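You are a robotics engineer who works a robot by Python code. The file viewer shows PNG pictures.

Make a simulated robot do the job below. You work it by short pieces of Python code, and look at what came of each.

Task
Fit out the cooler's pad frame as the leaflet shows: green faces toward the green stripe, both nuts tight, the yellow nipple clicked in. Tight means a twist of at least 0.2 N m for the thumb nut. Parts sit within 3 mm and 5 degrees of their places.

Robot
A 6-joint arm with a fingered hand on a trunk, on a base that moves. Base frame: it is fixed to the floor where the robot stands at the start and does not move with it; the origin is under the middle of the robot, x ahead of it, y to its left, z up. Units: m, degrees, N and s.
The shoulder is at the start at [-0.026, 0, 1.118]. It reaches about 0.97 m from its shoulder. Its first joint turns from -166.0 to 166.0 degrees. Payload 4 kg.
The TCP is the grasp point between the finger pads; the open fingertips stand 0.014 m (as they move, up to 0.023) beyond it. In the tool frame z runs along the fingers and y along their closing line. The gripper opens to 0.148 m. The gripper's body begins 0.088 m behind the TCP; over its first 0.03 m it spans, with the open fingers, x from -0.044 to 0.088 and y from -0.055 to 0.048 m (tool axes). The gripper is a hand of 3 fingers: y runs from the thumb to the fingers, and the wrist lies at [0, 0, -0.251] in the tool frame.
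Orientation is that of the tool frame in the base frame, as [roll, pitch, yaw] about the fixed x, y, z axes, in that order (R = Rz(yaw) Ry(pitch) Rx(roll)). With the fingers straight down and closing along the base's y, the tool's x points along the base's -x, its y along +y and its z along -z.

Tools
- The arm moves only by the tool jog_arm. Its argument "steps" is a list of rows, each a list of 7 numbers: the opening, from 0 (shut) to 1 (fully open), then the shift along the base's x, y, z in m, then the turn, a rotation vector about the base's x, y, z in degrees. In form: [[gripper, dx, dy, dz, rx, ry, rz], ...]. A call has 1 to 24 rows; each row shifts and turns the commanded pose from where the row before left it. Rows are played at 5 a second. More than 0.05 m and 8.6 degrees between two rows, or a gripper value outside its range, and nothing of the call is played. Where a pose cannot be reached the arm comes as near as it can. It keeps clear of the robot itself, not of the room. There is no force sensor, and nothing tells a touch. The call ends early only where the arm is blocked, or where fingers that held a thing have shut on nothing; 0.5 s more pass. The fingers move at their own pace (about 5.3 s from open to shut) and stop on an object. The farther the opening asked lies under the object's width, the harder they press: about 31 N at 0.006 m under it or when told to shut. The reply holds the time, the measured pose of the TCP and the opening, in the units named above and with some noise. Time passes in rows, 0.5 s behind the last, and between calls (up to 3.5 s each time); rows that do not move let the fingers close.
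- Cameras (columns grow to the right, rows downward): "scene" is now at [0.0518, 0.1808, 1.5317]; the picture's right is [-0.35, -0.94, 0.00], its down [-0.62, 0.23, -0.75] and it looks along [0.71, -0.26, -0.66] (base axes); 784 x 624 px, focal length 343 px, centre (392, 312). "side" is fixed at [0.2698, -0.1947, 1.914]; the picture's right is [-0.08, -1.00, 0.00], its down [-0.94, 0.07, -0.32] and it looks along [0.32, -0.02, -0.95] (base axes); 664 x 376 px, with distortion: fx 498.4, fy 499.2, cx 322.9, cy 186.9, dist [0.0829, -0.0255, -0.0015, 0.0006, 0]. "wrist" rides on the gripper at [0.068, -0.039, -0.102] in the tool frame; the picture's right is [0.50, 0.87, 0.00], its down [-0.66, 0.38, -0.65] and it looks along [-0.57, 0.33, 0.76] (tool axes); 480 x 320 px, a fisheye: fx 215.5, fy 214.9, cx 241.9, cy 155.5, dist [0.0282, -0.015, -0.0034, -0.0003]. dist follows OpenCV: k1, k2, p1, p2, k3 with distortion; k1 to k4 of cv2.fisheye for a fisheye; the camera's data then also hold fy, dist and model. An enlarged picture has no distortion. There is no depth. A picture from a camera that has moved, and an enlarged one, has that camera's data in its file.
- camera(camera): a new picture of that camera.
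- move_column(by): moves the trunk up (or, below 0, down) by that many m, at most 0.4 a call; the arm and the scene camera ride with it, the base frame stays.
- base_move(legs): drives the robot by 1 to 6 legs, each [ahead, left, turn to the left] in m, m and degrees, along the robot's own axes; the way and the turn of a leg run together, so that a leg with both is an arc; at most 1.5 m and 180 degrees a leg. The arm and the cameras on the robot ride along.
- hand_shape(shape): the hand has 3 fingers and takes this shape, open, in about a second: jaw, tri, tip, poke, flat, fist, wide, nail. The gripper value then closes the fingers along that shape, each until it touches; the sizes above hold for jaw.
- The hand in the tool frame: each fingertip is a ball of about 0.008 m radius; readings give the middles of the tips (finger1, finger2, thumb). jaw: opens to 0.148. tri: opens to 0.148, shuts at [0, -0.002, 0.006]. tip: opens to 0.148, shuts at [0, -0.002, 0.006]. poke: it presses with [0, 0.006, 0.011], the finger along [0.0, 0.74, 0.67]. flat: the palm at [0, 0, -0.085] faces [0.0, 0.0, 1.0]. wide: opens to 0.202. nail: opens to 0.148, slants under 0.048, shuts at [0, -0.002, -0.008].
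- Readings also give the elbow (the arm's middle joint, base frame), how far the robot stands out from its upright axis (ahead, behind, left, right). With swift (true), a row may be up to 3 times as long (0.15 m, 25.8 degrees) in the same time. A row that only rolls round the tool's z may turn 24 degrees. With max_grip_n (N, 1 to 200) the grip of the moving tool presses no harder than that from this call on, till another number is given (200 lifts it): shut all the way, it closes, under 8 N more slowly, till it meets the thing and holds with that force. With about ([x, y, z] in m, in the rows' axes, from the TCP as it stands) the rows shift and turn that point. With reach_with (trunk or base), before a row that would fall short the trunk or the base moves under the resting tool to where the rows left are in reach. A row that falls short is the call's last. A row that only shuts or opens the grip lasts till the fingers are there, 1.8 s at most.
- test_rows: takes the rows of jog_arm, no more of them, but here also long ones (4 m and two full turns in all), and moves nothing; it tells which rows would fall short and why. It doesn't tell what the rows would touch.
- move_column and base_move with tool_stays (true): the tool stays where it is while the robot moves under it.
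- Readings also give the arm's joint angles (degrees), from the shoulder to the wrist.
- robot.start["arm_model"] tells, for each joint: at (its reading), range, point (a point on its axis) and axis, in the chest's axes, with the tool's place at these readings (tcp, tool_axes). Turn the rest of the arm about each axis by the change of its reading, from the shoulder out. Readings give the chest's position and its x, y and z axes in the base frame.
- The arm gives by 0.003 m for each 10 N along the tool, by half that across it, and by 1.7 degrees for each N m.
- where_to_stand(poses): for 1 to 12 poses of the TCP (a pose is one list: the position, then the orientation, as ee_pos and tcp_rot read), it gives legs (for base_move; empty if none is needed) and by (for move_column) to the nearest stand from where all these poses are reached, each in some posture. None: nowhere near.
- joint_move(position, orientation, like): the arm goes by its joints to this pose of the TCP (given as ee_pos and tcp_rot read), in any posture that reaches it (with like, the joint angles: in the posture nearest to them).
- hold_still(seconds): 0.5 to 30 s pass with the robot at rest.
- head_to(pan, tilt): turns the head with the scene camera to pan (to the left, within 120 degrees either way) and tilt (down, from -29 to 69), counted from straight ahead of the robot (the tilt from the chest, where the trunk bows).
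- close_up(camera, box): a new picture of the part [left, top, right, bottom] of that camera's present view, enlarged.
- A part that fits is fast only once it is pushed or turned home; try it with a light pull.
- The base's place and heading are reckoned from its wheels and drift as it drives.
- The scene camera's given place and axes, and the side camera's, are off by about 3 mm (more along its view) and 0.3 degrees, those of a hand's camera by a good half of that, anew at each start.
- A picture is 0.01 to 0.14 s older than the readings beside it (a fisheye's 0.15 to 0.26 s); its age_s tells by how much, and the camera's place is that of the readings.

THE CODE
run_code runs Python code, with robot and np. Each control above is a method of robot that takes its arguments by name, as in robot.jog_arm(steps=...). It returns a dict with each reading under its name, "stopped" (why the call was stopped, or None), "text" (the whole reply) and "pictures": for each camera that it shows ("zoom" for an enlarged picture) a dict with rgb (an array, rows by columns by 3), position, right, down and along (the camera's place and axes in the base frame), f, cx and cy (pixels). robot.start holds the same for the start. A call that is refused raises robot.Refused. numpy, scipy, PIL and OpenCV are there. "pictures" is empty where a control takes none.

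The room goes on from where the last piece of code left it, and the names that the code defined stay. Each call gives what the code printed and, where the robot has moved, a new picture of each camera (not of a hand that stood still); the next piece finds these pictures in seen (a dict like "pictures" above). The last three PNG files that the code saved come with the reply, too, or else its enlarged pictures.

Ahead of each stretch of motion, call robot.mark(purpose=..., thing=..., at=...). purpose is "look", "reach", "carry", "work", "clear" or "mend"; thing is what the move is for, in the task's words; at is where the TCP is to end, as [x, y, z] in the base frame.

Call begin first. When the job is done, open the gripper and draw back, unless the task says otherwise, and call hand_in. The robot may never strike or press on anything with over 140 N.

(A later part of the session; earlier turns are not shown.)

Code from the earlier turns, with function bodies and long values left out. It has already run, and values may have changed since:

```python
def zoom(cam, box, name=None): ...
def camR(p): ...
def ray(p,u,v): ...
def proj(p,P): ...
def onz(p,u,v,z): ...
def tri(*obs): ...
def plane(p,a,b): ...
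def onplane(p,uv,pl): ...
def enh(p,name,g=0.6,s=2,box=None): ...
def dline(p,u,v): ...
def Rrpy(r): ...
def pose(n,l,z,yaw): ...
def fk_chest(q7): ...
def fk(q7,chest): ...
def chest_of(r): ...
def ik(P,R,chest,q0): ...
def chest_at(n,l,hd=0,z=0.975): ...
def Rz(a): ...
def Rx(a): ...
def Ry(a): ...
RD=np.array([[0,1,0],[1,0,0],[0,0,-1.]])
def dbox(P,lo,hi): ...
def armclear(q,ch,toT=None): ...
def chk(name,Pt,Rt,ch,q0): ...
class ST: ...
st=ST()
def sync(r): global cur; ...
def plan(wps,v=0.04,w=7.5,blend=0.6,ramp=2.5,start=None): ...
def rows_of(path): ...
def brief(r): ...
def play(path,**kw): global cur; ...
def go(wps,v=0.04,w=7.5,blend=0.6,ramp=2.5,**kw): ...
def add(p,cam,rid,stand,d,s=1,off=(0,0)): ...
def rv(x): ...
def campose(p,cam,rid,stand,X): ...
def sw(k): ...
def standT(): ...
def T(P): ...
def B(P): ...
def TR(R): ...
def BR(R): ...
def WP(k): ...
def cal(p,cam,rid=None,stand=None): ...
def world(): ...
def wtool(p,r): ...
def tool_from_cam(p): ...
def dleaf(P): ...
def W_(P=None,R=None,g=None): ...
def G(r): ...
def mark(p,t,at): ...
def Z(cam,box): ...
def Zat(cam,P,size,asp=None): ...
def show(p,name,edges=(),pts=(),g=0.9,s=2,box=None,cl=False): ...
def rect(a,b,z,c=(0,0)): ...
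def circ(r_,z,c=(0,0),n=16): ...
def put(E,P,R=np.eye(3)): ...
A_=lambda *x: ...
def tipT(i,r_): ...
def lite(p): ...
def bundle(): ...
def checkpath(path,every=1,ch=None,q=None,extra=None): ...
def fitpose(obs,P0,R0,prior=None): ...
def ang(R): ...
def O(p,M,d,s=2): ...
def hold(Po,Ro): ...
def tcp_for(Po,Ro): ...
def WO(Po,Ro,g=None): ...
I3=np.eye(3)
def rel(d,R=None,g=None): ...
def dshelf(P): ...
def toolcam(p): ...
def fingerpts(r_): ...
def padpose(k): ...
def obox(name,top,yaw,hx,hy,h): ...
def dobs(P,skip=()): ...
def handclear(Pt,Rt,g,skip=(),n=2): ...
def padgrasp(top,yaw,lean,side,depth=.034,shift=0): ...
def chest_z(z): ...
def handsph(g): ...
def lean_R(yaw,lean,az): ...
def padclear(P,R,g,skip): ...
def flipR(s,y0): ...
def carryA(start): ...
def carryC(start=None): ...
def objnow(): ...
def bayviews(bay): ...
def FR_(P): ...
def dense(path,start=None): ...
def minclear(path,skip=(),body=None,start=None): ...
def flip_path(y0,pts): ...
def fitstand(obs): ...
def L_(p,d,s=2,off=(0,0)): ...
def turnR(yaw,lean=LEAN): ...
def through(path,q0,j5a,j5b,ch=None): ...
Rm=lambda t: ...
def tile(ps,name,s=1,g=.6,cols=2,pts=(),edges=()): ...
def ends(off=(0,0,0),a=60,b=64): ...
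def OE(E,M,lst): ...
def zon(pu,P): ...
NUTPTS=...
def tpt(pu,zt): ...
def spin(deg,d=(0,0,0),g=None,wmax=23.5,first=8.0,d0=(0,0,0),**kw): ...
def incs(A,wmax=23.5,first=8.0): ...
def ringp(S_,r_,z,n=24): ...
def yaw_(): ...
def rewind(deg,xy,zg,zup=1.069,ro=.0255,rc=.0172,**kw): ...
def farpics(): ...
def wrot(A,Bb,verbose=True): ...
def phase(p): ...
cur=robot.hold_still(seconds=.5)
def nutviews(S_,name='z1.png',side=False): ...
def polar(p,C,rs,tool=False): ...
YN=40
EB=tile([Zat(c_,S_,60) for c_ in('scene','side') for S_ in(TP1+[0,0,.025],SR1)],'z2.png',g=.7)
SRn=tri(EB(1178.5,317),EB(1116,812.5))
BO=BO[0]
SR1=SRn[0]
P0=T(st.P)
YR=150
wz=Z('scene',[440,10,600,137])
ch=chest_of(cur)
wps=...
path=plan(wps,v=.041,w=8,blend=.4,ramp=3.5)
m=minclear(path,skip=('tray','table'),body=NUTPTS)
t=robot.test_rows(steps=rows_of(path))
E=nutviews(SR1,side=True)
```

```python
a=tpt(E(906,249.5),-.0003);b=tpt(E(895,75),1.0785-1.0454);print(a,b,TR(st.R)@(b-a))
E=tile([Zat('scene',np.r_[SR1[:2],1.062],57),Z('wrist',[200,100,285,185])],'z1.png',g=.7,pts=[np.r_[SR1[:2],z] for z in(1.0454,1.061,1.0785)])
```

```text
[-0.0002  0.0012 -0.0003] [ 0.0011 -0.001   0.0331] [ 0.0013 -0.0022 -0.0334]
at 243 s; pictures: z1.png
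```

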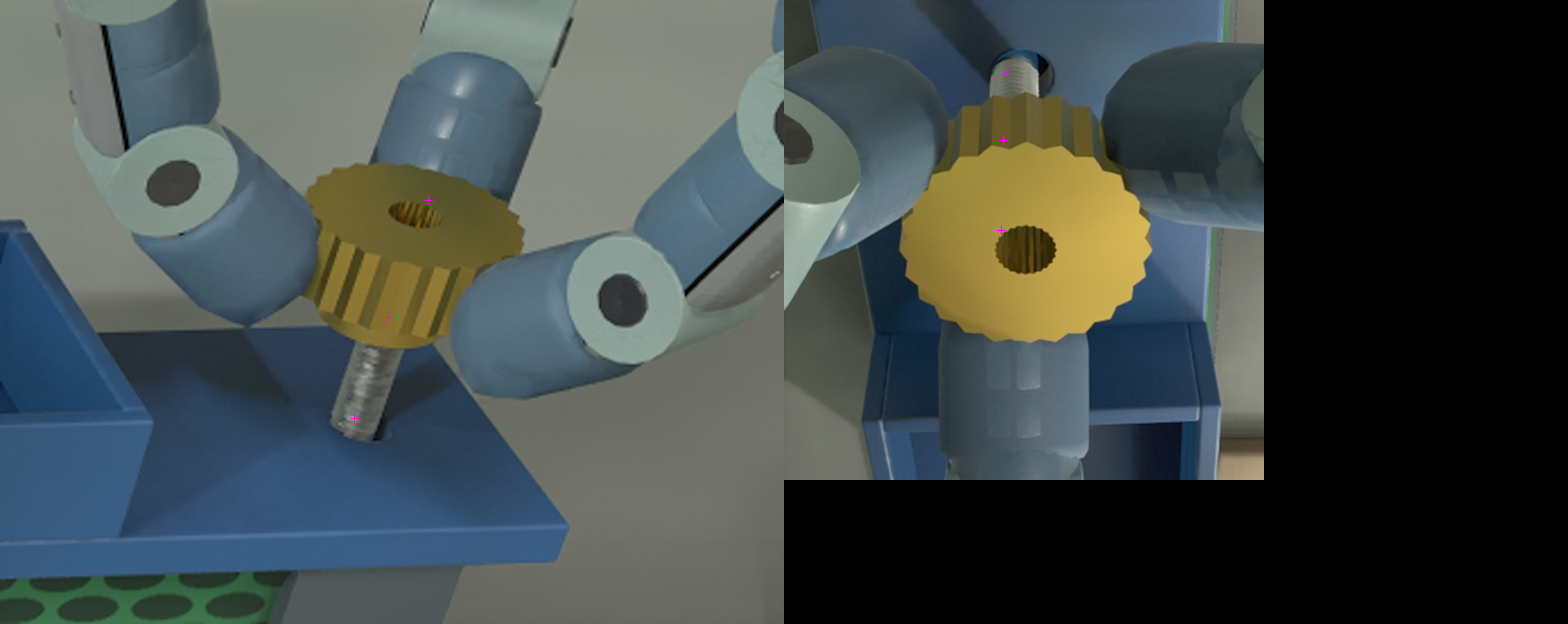

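```python
go([rel([.0011,-.0013,-.0012]),rel([.0011,-.0013,-.007])],v=.003,ramp=1,blend=.2)
def rviews(name='z1.png',pts=()): return tile([Zat('scene',np.r_[SR1[:2],1.062],57),Z('wrist',[200,100,285,185])],name,g=.7,pts=pts)
def zfk(): return T(fk(np.array(cur['joint angles'],float),chest_of(cur))[0])
E=rviews();print(cur['fingertips'],zfk())
```

```text
t 244.2 stopped None T [ 0.7518 -0.2444  1.0719] err mm [-0.6  1.2 -0.1] rot err [-0.24 -0.21 -0.23] w 0.0233 q [31.7, 19.9, 0.0, 58.6, 6.2, 91.1, -160.5] chest [0.089, -0.2302, 0.9796]
[[0.0154, 0.0092, 0.0045], [-0.0173, 0.0087, 0.0052], [0.0, -0.0188, 0.0056]] [ 0.7516 -0.2457  1.0716]
at 244 s; pictures: scene, wrist, side, z1.png
```

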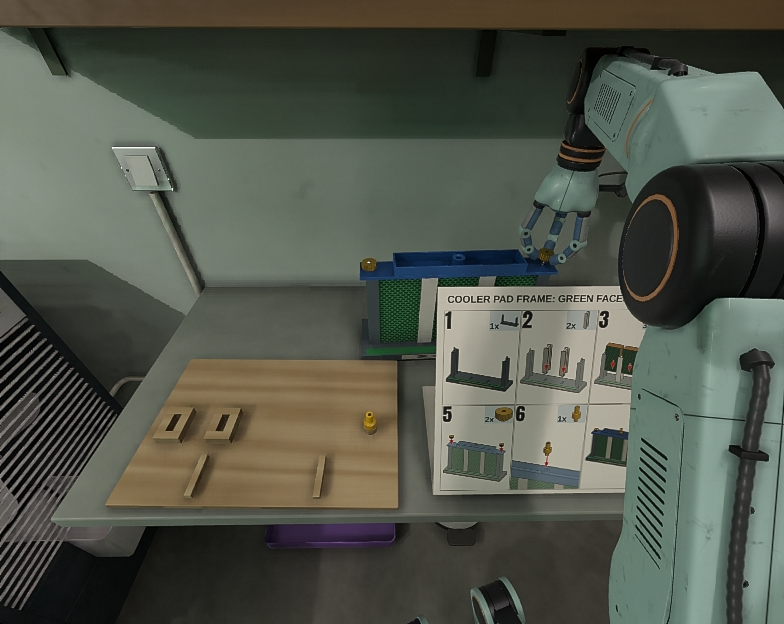

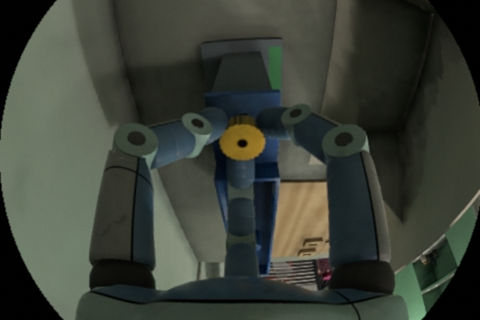

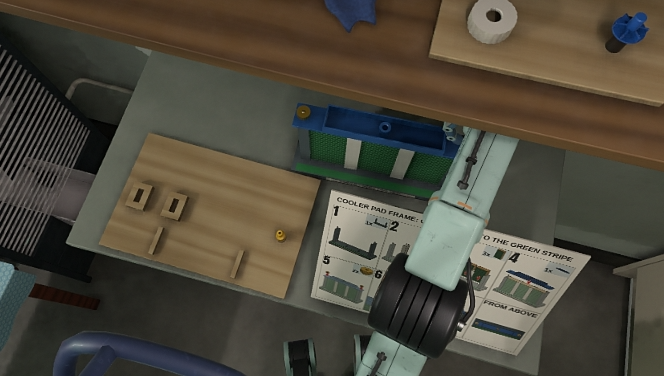

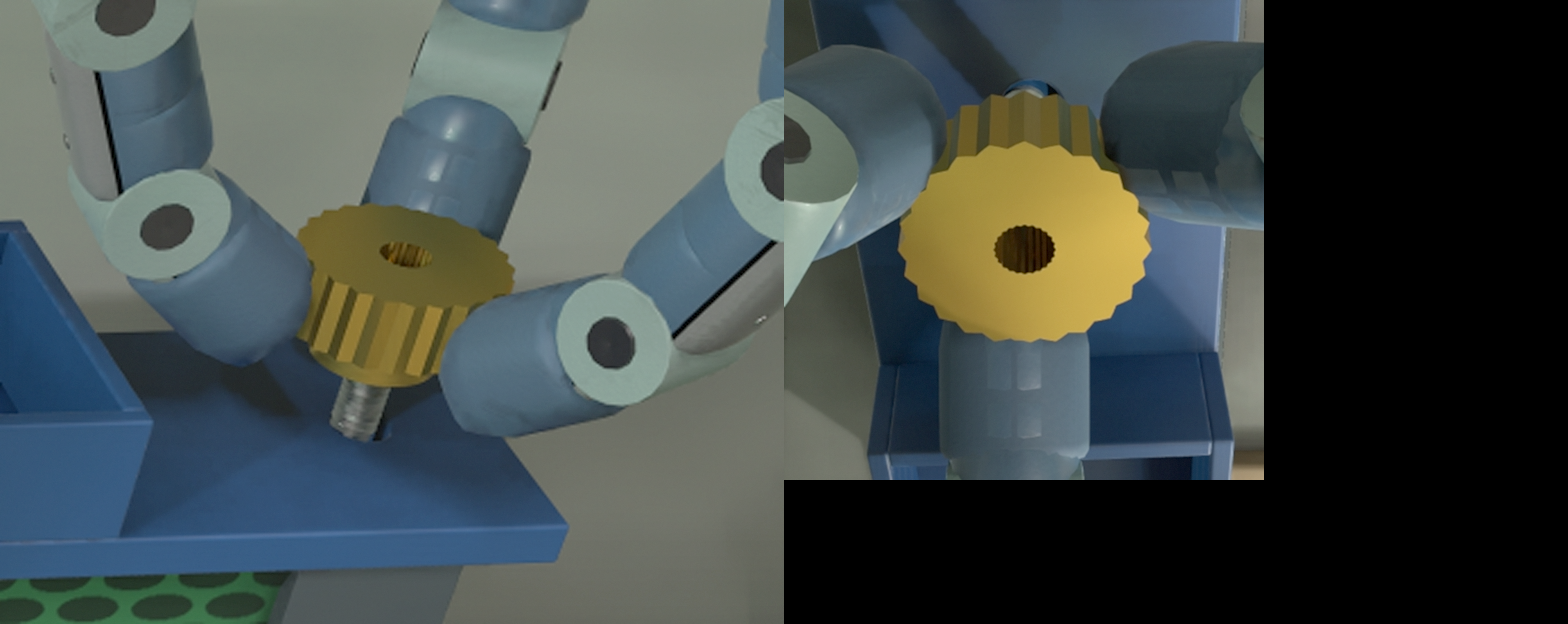

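```python
print('nut top',zon(E(406,254),SR1))
mark('work','second thumb nut',[SR1[0],SR1[1],1.06])
go([rel([0,0,1.0618-T(st.P)[2]])],v=.003,ramp=1.2)
E=rviews();print(cur['fingertips'],zfk(),T(st.P))
```

```text
nut top 1.0702939854787987
t 245.6 stopped None T [ 0.7513 -0.2445  1.0641] err mm [-1.1  1.1  2.3] rot err [-0.11 -0.4  -0.33] w 0.0235 q [31.5, 19.6, 0.0, 60.2, 6.1, 89.6, -160.6] chest [0.0887, -0.2302, 0.9796]
[[0.0154, 0.0092, 0.0045], [-0.016, 0.0089, 0.0055], [0.0001, -0.0182, 0.005]] [ 0.7515 -0.2451  1.0649] [ 0.7524 -0.2456  1.0618]
at 246 s; pictures: scene, wrist, side, z1.png
```

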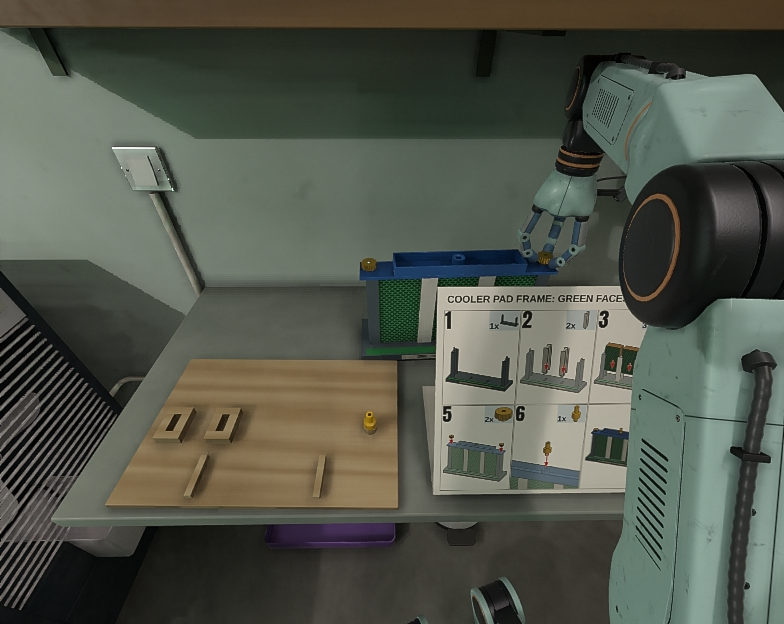

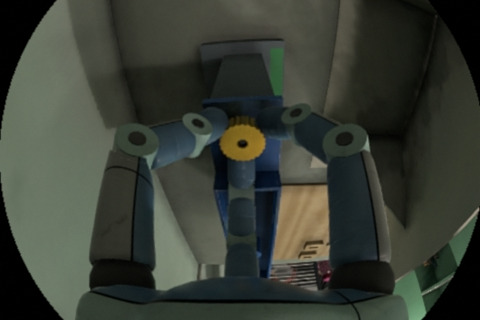

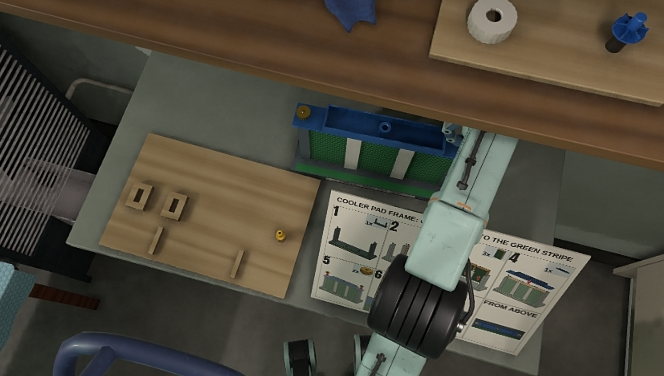

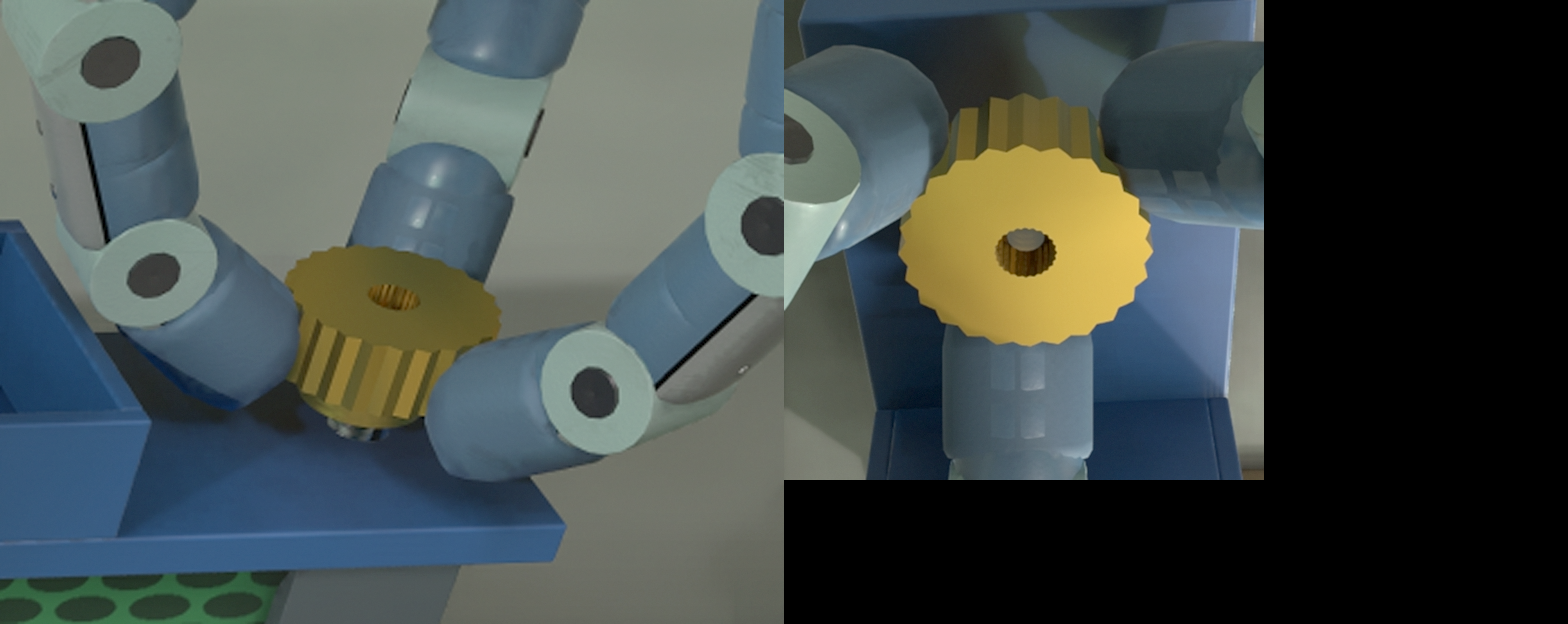

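```python
print('nut top',zon(E(393.5,297),SR1))
spin(-327,d0=(-.0006,.0006,.001));print(zfk())
E0=rviews('z0.png')
XR=T(st.P)[:2].copy()
rewind(300,XR,1.0645,zup=1.069);print(zfk(),cur['fingertips'])
E=rviews()
```

```text
nut top 1.0639695865400869
t 249.3 stopped None T [ 0.7514 -0.2454  1.0627] err mm [-0.4 -0.4 -0.1] rot err [-0.08 -0.5  -0.43] w 0.0242 q [31.7, 19.4, 0.0, 60.7, 6.4, 89.2, 166.4] chest [0.0888, -0.2301, 0.9796]
[ 0.7511 -0.2456  1.064 ]
t 255.4 stopped None T [ 0.7517 -0.2439  1.0639] err mm [-0.1  1.1 -0.6] rot err [ 0.11 -0.17 -0.03] w 0.0249 q [31.5, 19.5, 0.0, 60.6, 6.2, 89.5, -133.8] chest [0.0891, -0.2301, 0.9795]
[ 0.7508 -0.2444  1.0632] [[0.0151, 0.0083, 0.0046], [-0.0145, 0.009, 0.005], [0.0002, -0.0203, 0.0052]]
at 255 s; pictures: scene, wrist, side, z0.png, z1.png
```

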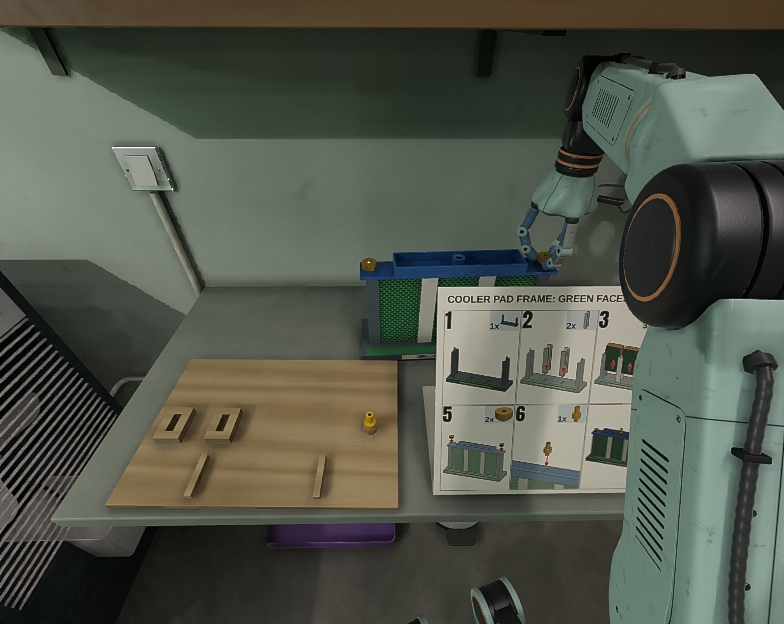

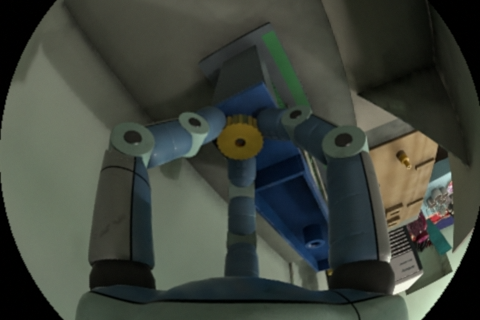

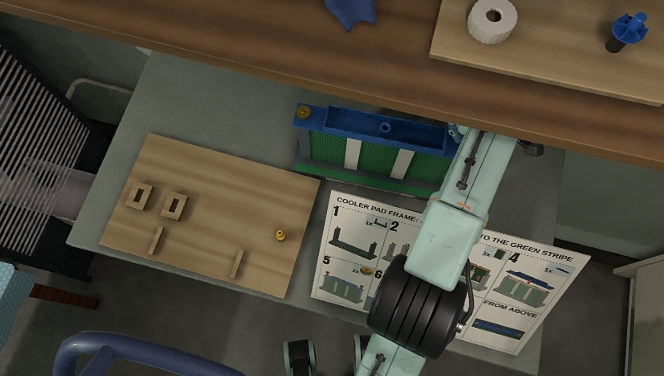

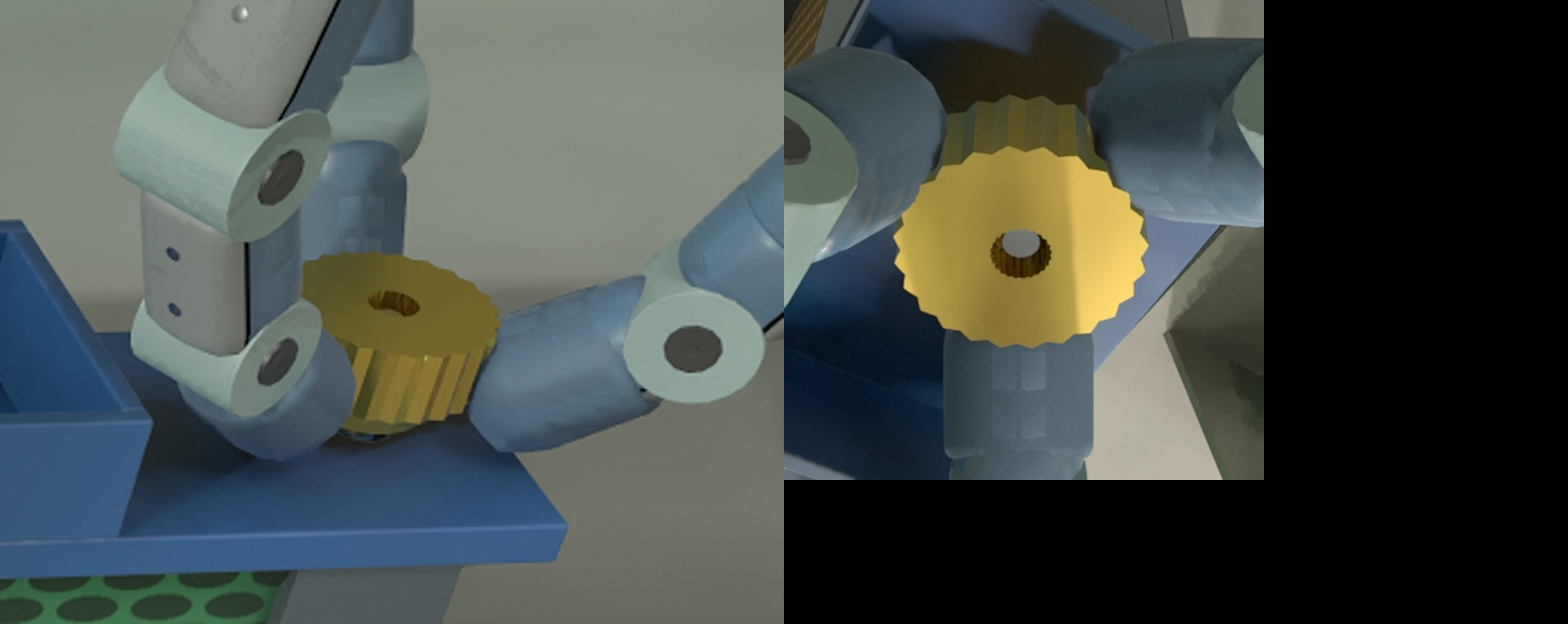

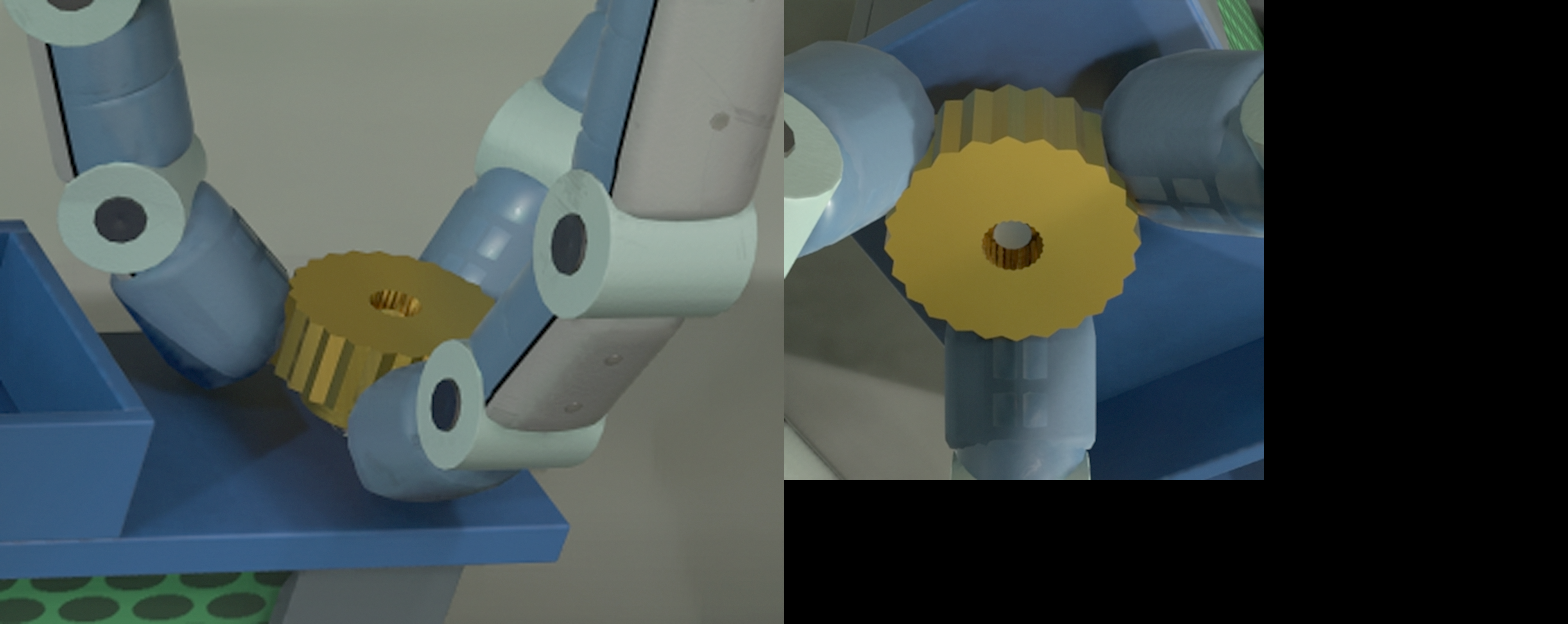

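```python
print('nut top',zon(E(394,302.5),SR1))
spin(-300,d0=(.0003,-.0003,-.0005));print(zfk(),cur['fingertips'])
XR=T(st.P)[:2].copy()
rewind(300,XR,1.0643,zup=1.069);print(zfk(),cur['fingertips'])
E0=rviews('z0.png')
assert 1.0622<zfk()[2]<1.0645
spin(-300,d0=(0,0,-.0003));print(zfk(),cur['fingertips'])
E=rviews()
```

```text
nut top 1.0631326527917826
t 258.7 stopped None T [ 0.7503 -0.2455  1.0609] err mm [-1.7 -0.2 -3.1] rot err [ 0.2   0.01 -0.13] w 0.0243 q [31.7, 19.7, 0.0, 60.3, 6.5, 89.8, 166.0] chest [0.0888, -0.23, 0.9795]
[ 0.7505 -0.245   1.0633] [[0.0159, 0.0081, 0.0055], [-0.0145, 0.009, 0.005], [0.0003, -0.0186, 0.0055]]
t 264.1 stopped None T [ 0.7501 -0.2457  1.0647] err mm [-2.  -0.4  0.4] rot err [-0.39 -0.13 -0.03] w 0.0243 q [31.3, 19.7, 0.0, 60.1, 5.7, 89.9, -133.6] chest [0.089, -0.2301, 0.9796]
[ 0.751  -0.2447  1.0642] [[0.0158, 0.0077, 0.0052], [-0.0158, 0.0091, 0.005], [0.0003, -0.0186, 0.0055]]
t 267.5 stopped None T [ 0.751  -0.2449  1.0638] err mm [-1.1  0.4 -0.2] rot err [ 0.21 -0.19  0.07] w 0.0249 q [31.8, 19.7, 0.0, 60.2, 6.6, 89.8, 165.9] chest [0.089, -0.2301, 0.9796]
[ 0.7511 -0.2455  1.0641] [[0.0162, 0.0091, 0.0051], [-0.0158, 0.0091, 0.005], [0.0002, -0.0179, 0.0051]]
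at 268 s; pictures: scene, wrist, side, z0.png, z1.png
```

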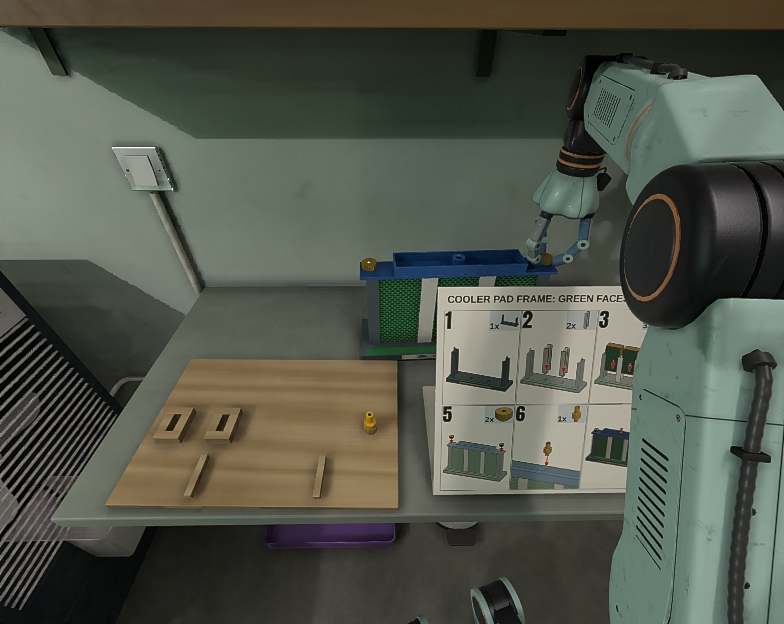

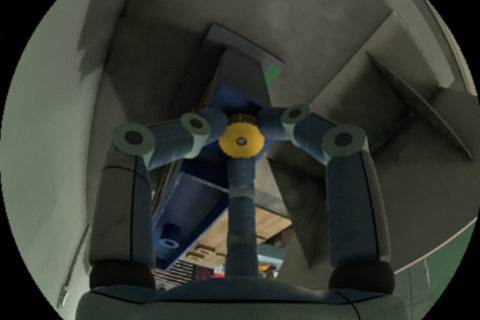

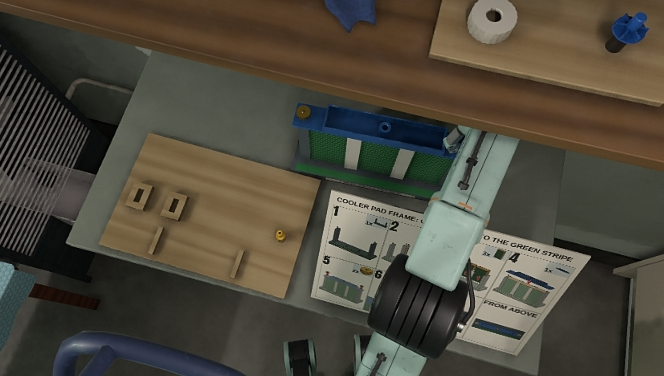

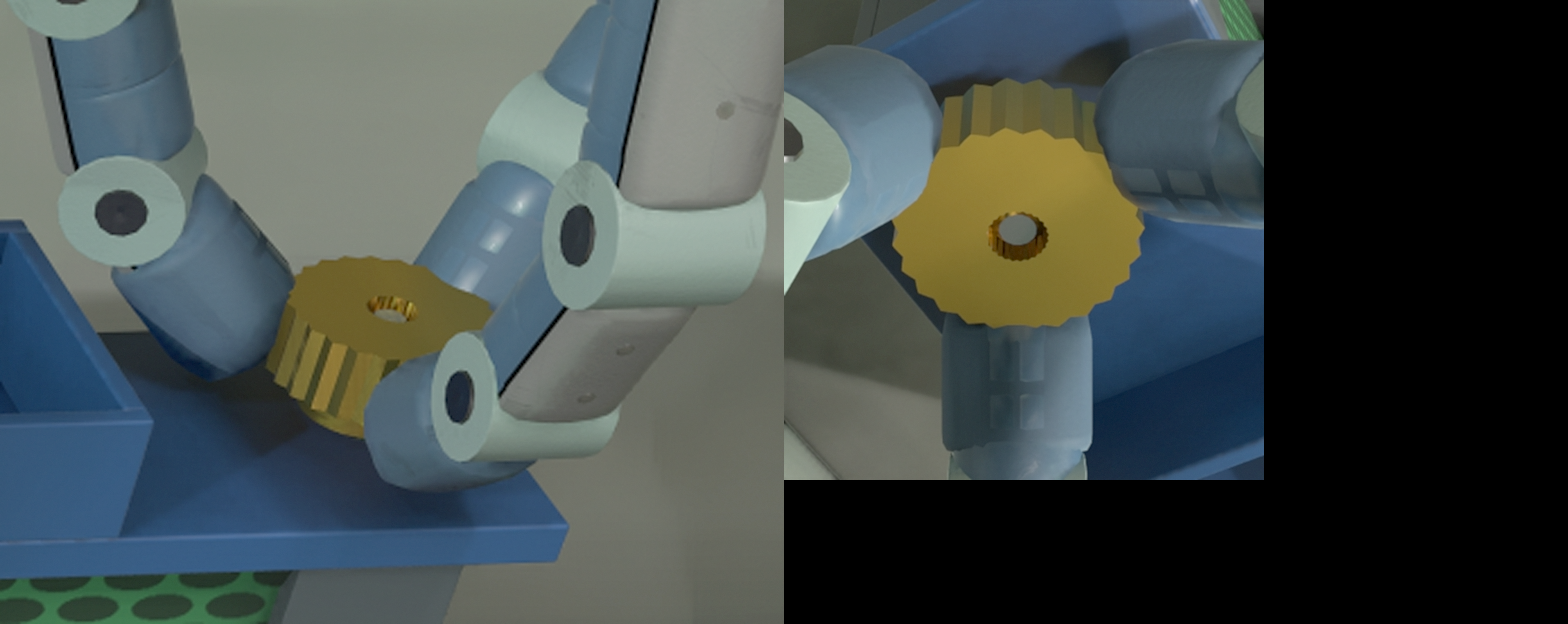

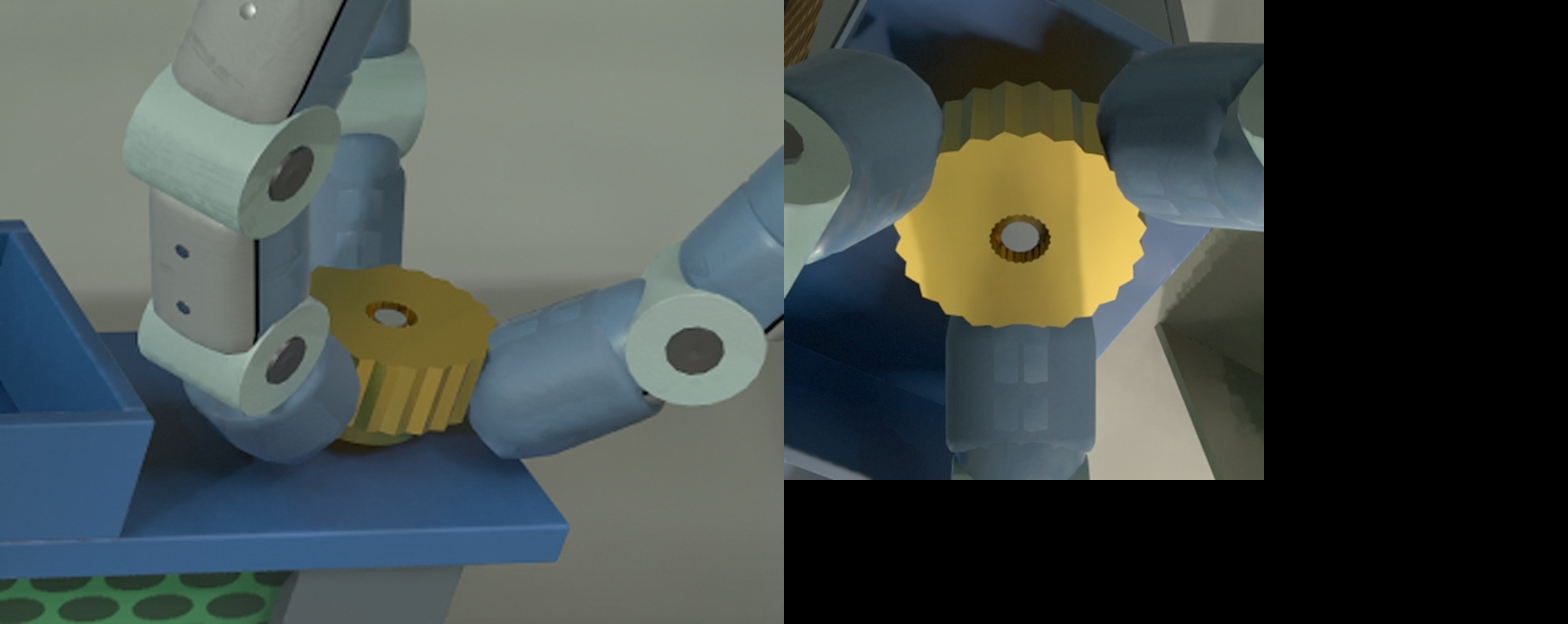

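```python
rewind(300,XR,1.0632,zup=1.069);print(zfk(),cur['fingertips'])
assert 1.062<zfk()[2]<1.064
spin(-300);print(zfk(),cur['fingertips'])
E0=rviews('z0.png')
rewind(240,XR,1.0628,zup=1.069);print(zfk(),cur['fingertips'])
E=rviews()
```

```text
t 272.8 stopped None T [ 0.7509 -0.2454  1.064 ] err mm [-1.1 -0.1  0.8] rot err [-0.14  0.03 -0.03] w 0.0249 q [31.6, 19.8, 0.0, 60.1, 6.2, 90.0, -133.9] chest [0.0889, -0.2301, 0.9795]
[ 0.7506 -0.2454  1.0634] [[0.0162, 0.0091, 0.0051], [-0.0172, 0.0106, 0.0052], [0.0002, -0.0179, 0.0051]]
t 276.2 stopped None T [ 0.751  -0.2455  1.0633] err mm [-1.1 -0.2  0.1] rot err [ 0.22 -0.39 -0.03] w 0.0244 q [31.8, 19.5, 0.0, 60.6, 6.6, 89.4, 166.0] chest [0.0889, -0.2303, 0.9796]
[ 0.751  -0.2459  1.0636] [[0.0149, 0.009, 0.0047], [-0.0158, 0.0094, 0.0048], [0.0002, -0.0179, 0.0051]]
t 280.9 stopped None T [ 0.7508 -0.2456  1.0633] err mm [-1.3 -0.3  0.5] rot err [-0.18 -0.13 -0.13] w 0.0251 q [31.5, 19.8, 0.0, 60.2, 6.0, 89.8, -73.7] chest [0.0889, -0.2301, 0.9795]
[ 0.7511 -0.2455  1.0627] [[0.0172, 0.009, 0.0052], [-0.0158, 0.0094, 0.0048], [0.0002, -0.0179, 0.0051]]
at 281 s; pictures: scene, wrist, side, z0.png, z1.png
```

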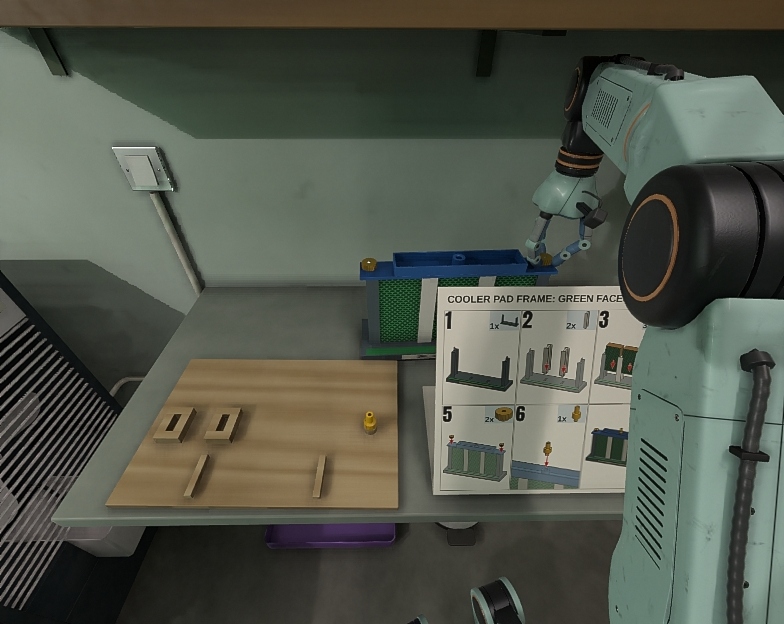

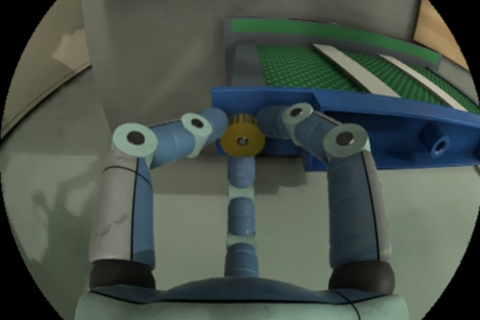

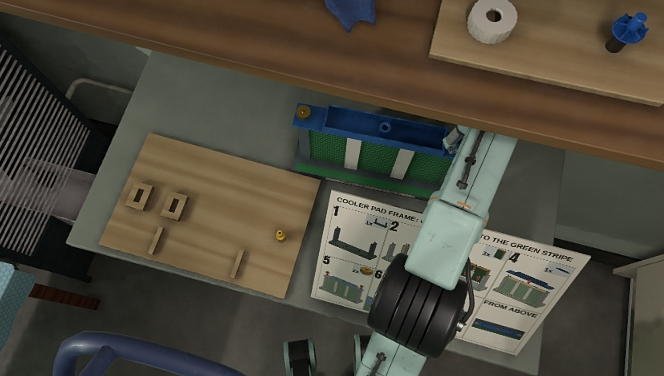

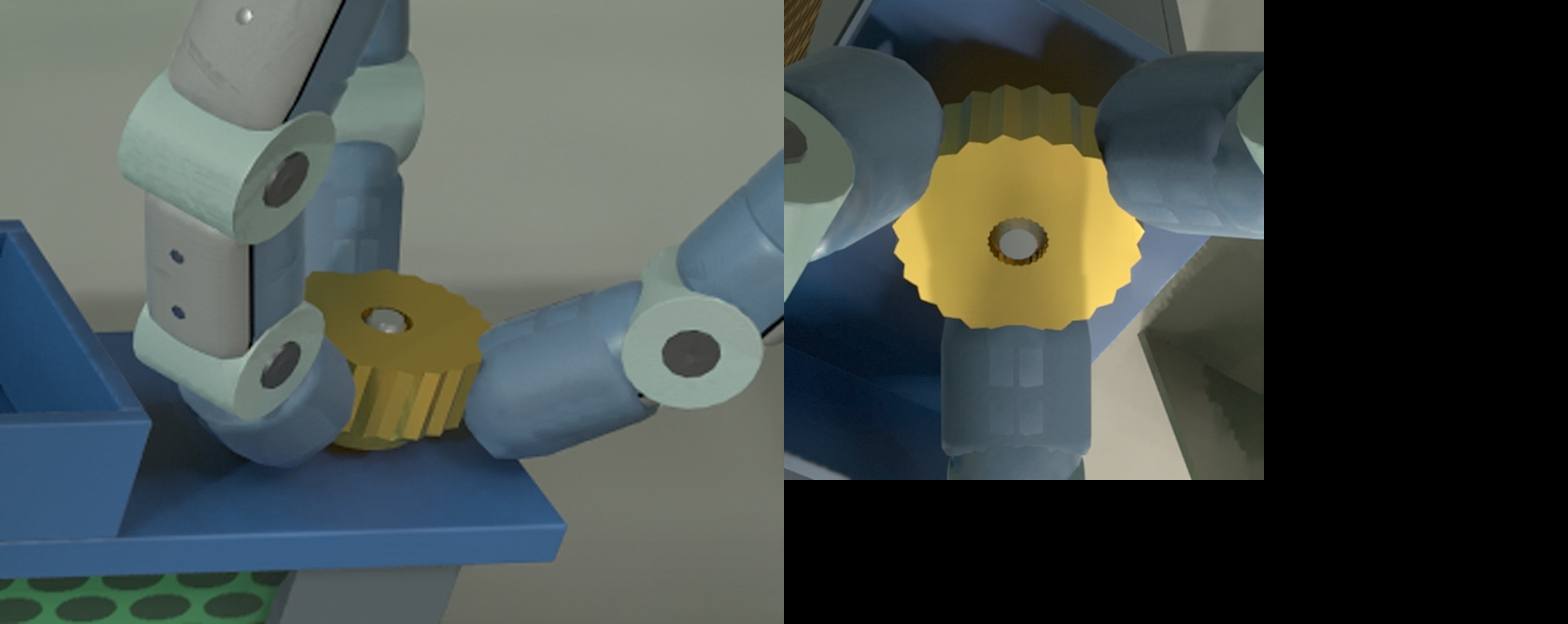

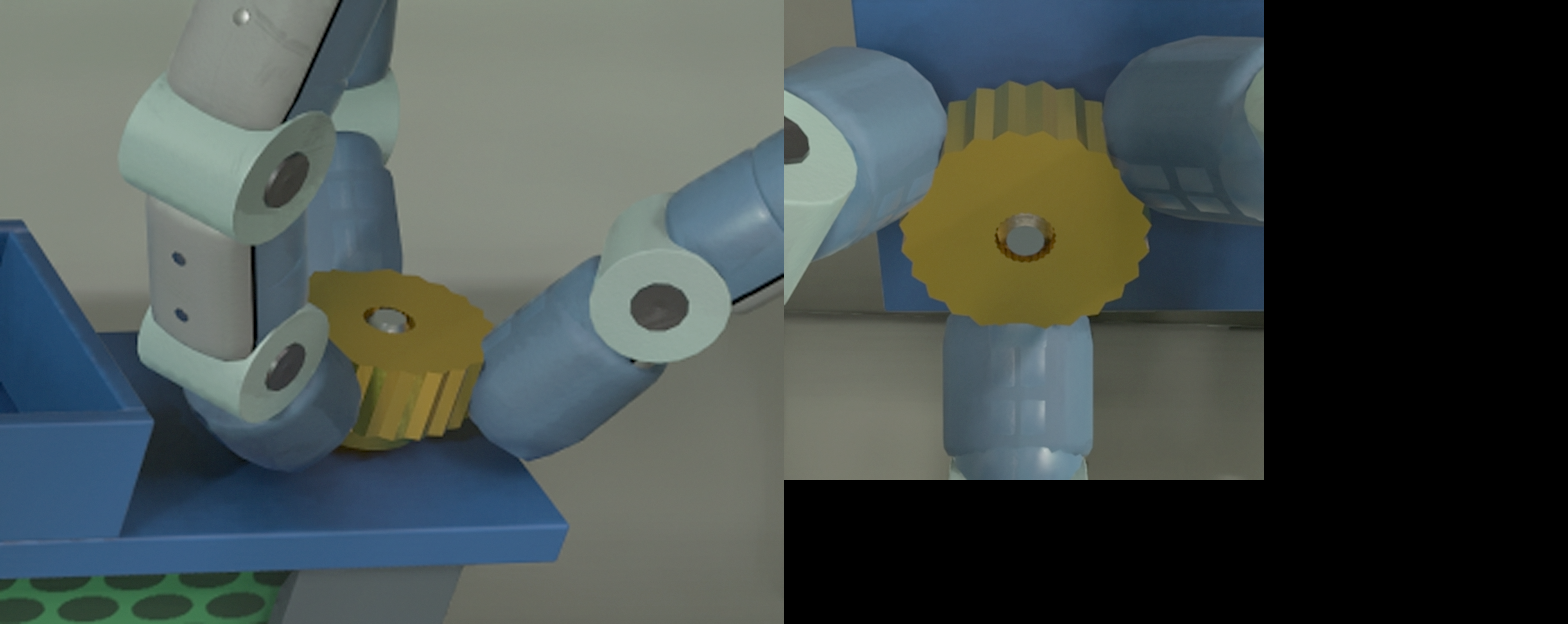

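```python
def defl():
    f=np.array(cur['fingertips']);return np.round([30-np.degrees(np.arctan2(f[0,1],f[0,0])),150-np.degrees(np.arctan2(f[1,1],f[1,0]))%360],1)
spin(-200,wmax=21);print(zfk(),defl())
if defl().mean()<6: spin(-40,wmax=9,first=6);print(zfk(),defl())
E=rviews()
```

```text
t 283.6 stopped None T [ 0.7513 -0.2456  1.0634] err mm [-0.8 -0.3  0.6] rot err [ 0.35 -0.22 -0.03] w 0.0234 q [31.7, 19.8, 0.0, 60.3, 6.6, 89.6, 126.0] chest [0.089, -0.2302, 0.9796]
[ 0.7519 -0.245   1.0624] [-0.7 -3. ]
t 285.2 stopped None T [ 0.7513 -0.2458  1.0634] err mm [-0.8 -0.5  0.6] rot err [ 0.32 -0.28 -0.03] w 0.0235 q [31.7, 19.6, 0.0, 60.6, 6.5, 89.3, 165.9] chest [0.0891, -0.2302, 0.9796]
[ 0.7518 -0.2454  1.0625] [2.9 0.6]
at 285 s; pictures: scene, wrist, side, z1.png
```

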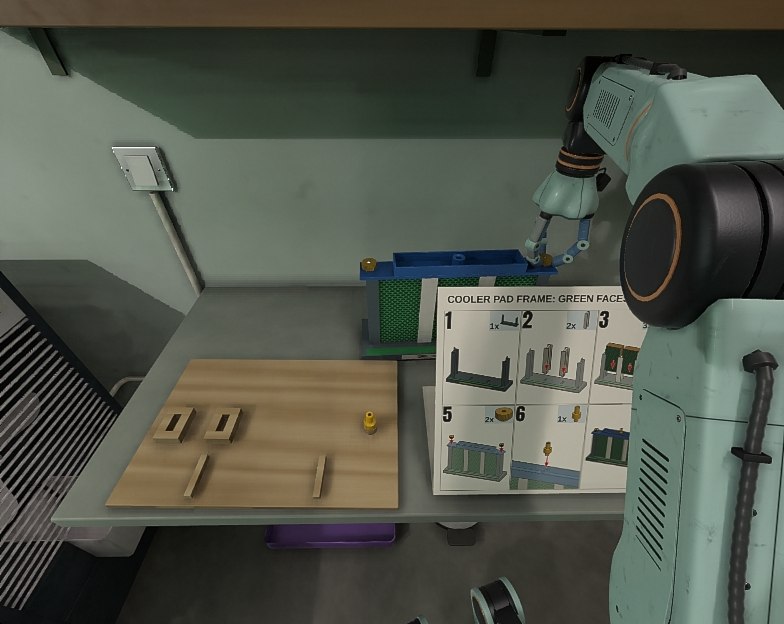

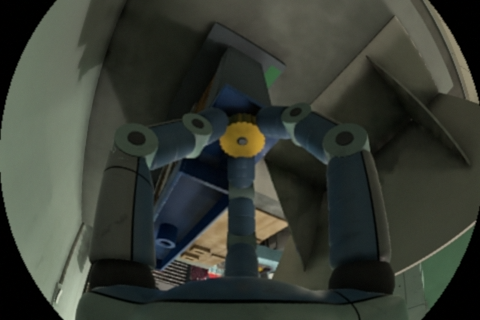

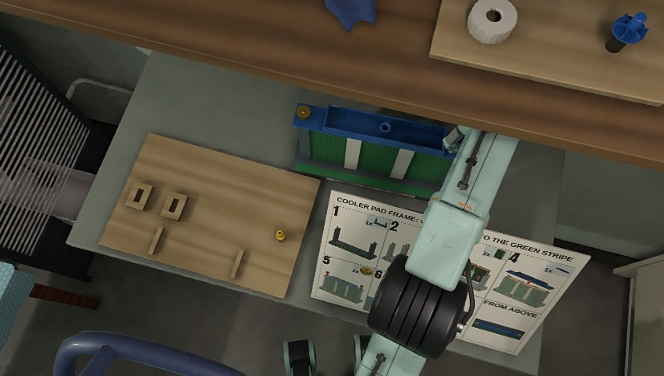

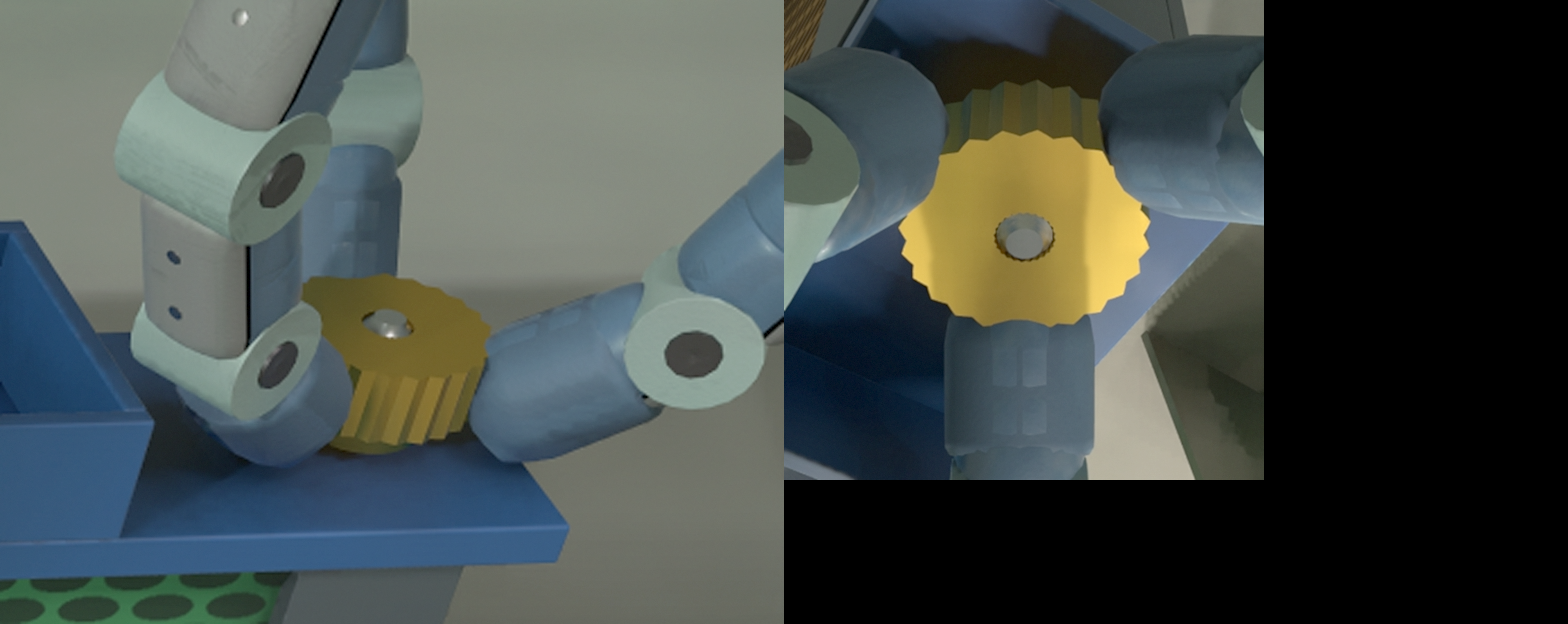

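```python
def kphase(p,uv=None):
    im=p['rgb'].astype(int)
    if uv is None: uv=(239,248)
    best=None;A=np.arange(0,360,.5);k=((A>115)&(A<160))|((A>262)&(A<307));zs=[]
    C=tpt((p,uv[0]+.5,uv[1]+.5),0);im=polar(toolcam(p),C,np.linspace(.0105,.0155,30),True);sig=(im[...,0].astype(float)-im[...,2]).mean(0)
    z=((sig[k]-sig[k].mean())*np.exp(1j*24*np.radians(A[k]))).sum();return round(np.degrees(np.angle(z))/24%15,1)
rewind(60,XR,1.0598,zup=1.0615,max_grip_n=22);print(zfk(),defl(),cur['fingertips'])
ns=[Z('wrist',[200,100,285,185])];ss=[Zat('scene',SR1,57)]
spin(-25,wmax=7,first=3);print(zfk(),defl());ns.append(Z('wrist',[200,100,285,185]));ss.append(Zat('scene',SR1,57))
tile(ss+ns,'z1.png',g=.7)
```

```text
t 288.6 stopped None T [ 0.7511 -0.2448  1.0611] err mm [-0.9  0.5  1.3] rot err [ 0.49 -0.14  0.27] w 0.0267 q [31.8, 19.8, 0.0, 60.6, 6.6, 89.4, 105.7] chest [0.0889, -0.23, 0.9796]
[ 0.7513 -0.2459  1.0608] [-6.4  2.3] [[0.0145, 0.0107, 0.0037], [-0.0152, 0.0096, 0.0047], [-0.0002, -0.0193, 0.0047]]
t 290.8 stopped None T [ 0.7512 -0.245   1.0609] err mm [-0.9  0.3  1.1] rot err [ 0.31 -0.39  0.27] w 0.0261 q [31.8, 19.5, 0.0, 61.1, 6.7, 89.0, 130.5] chest [0.0888, -0.2304, 0.9796]
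[ 0.7509 -0.2459  1.0607] [2.8 8.4]
at 291 s; pictures: scene, wrist, side, z1.png
```

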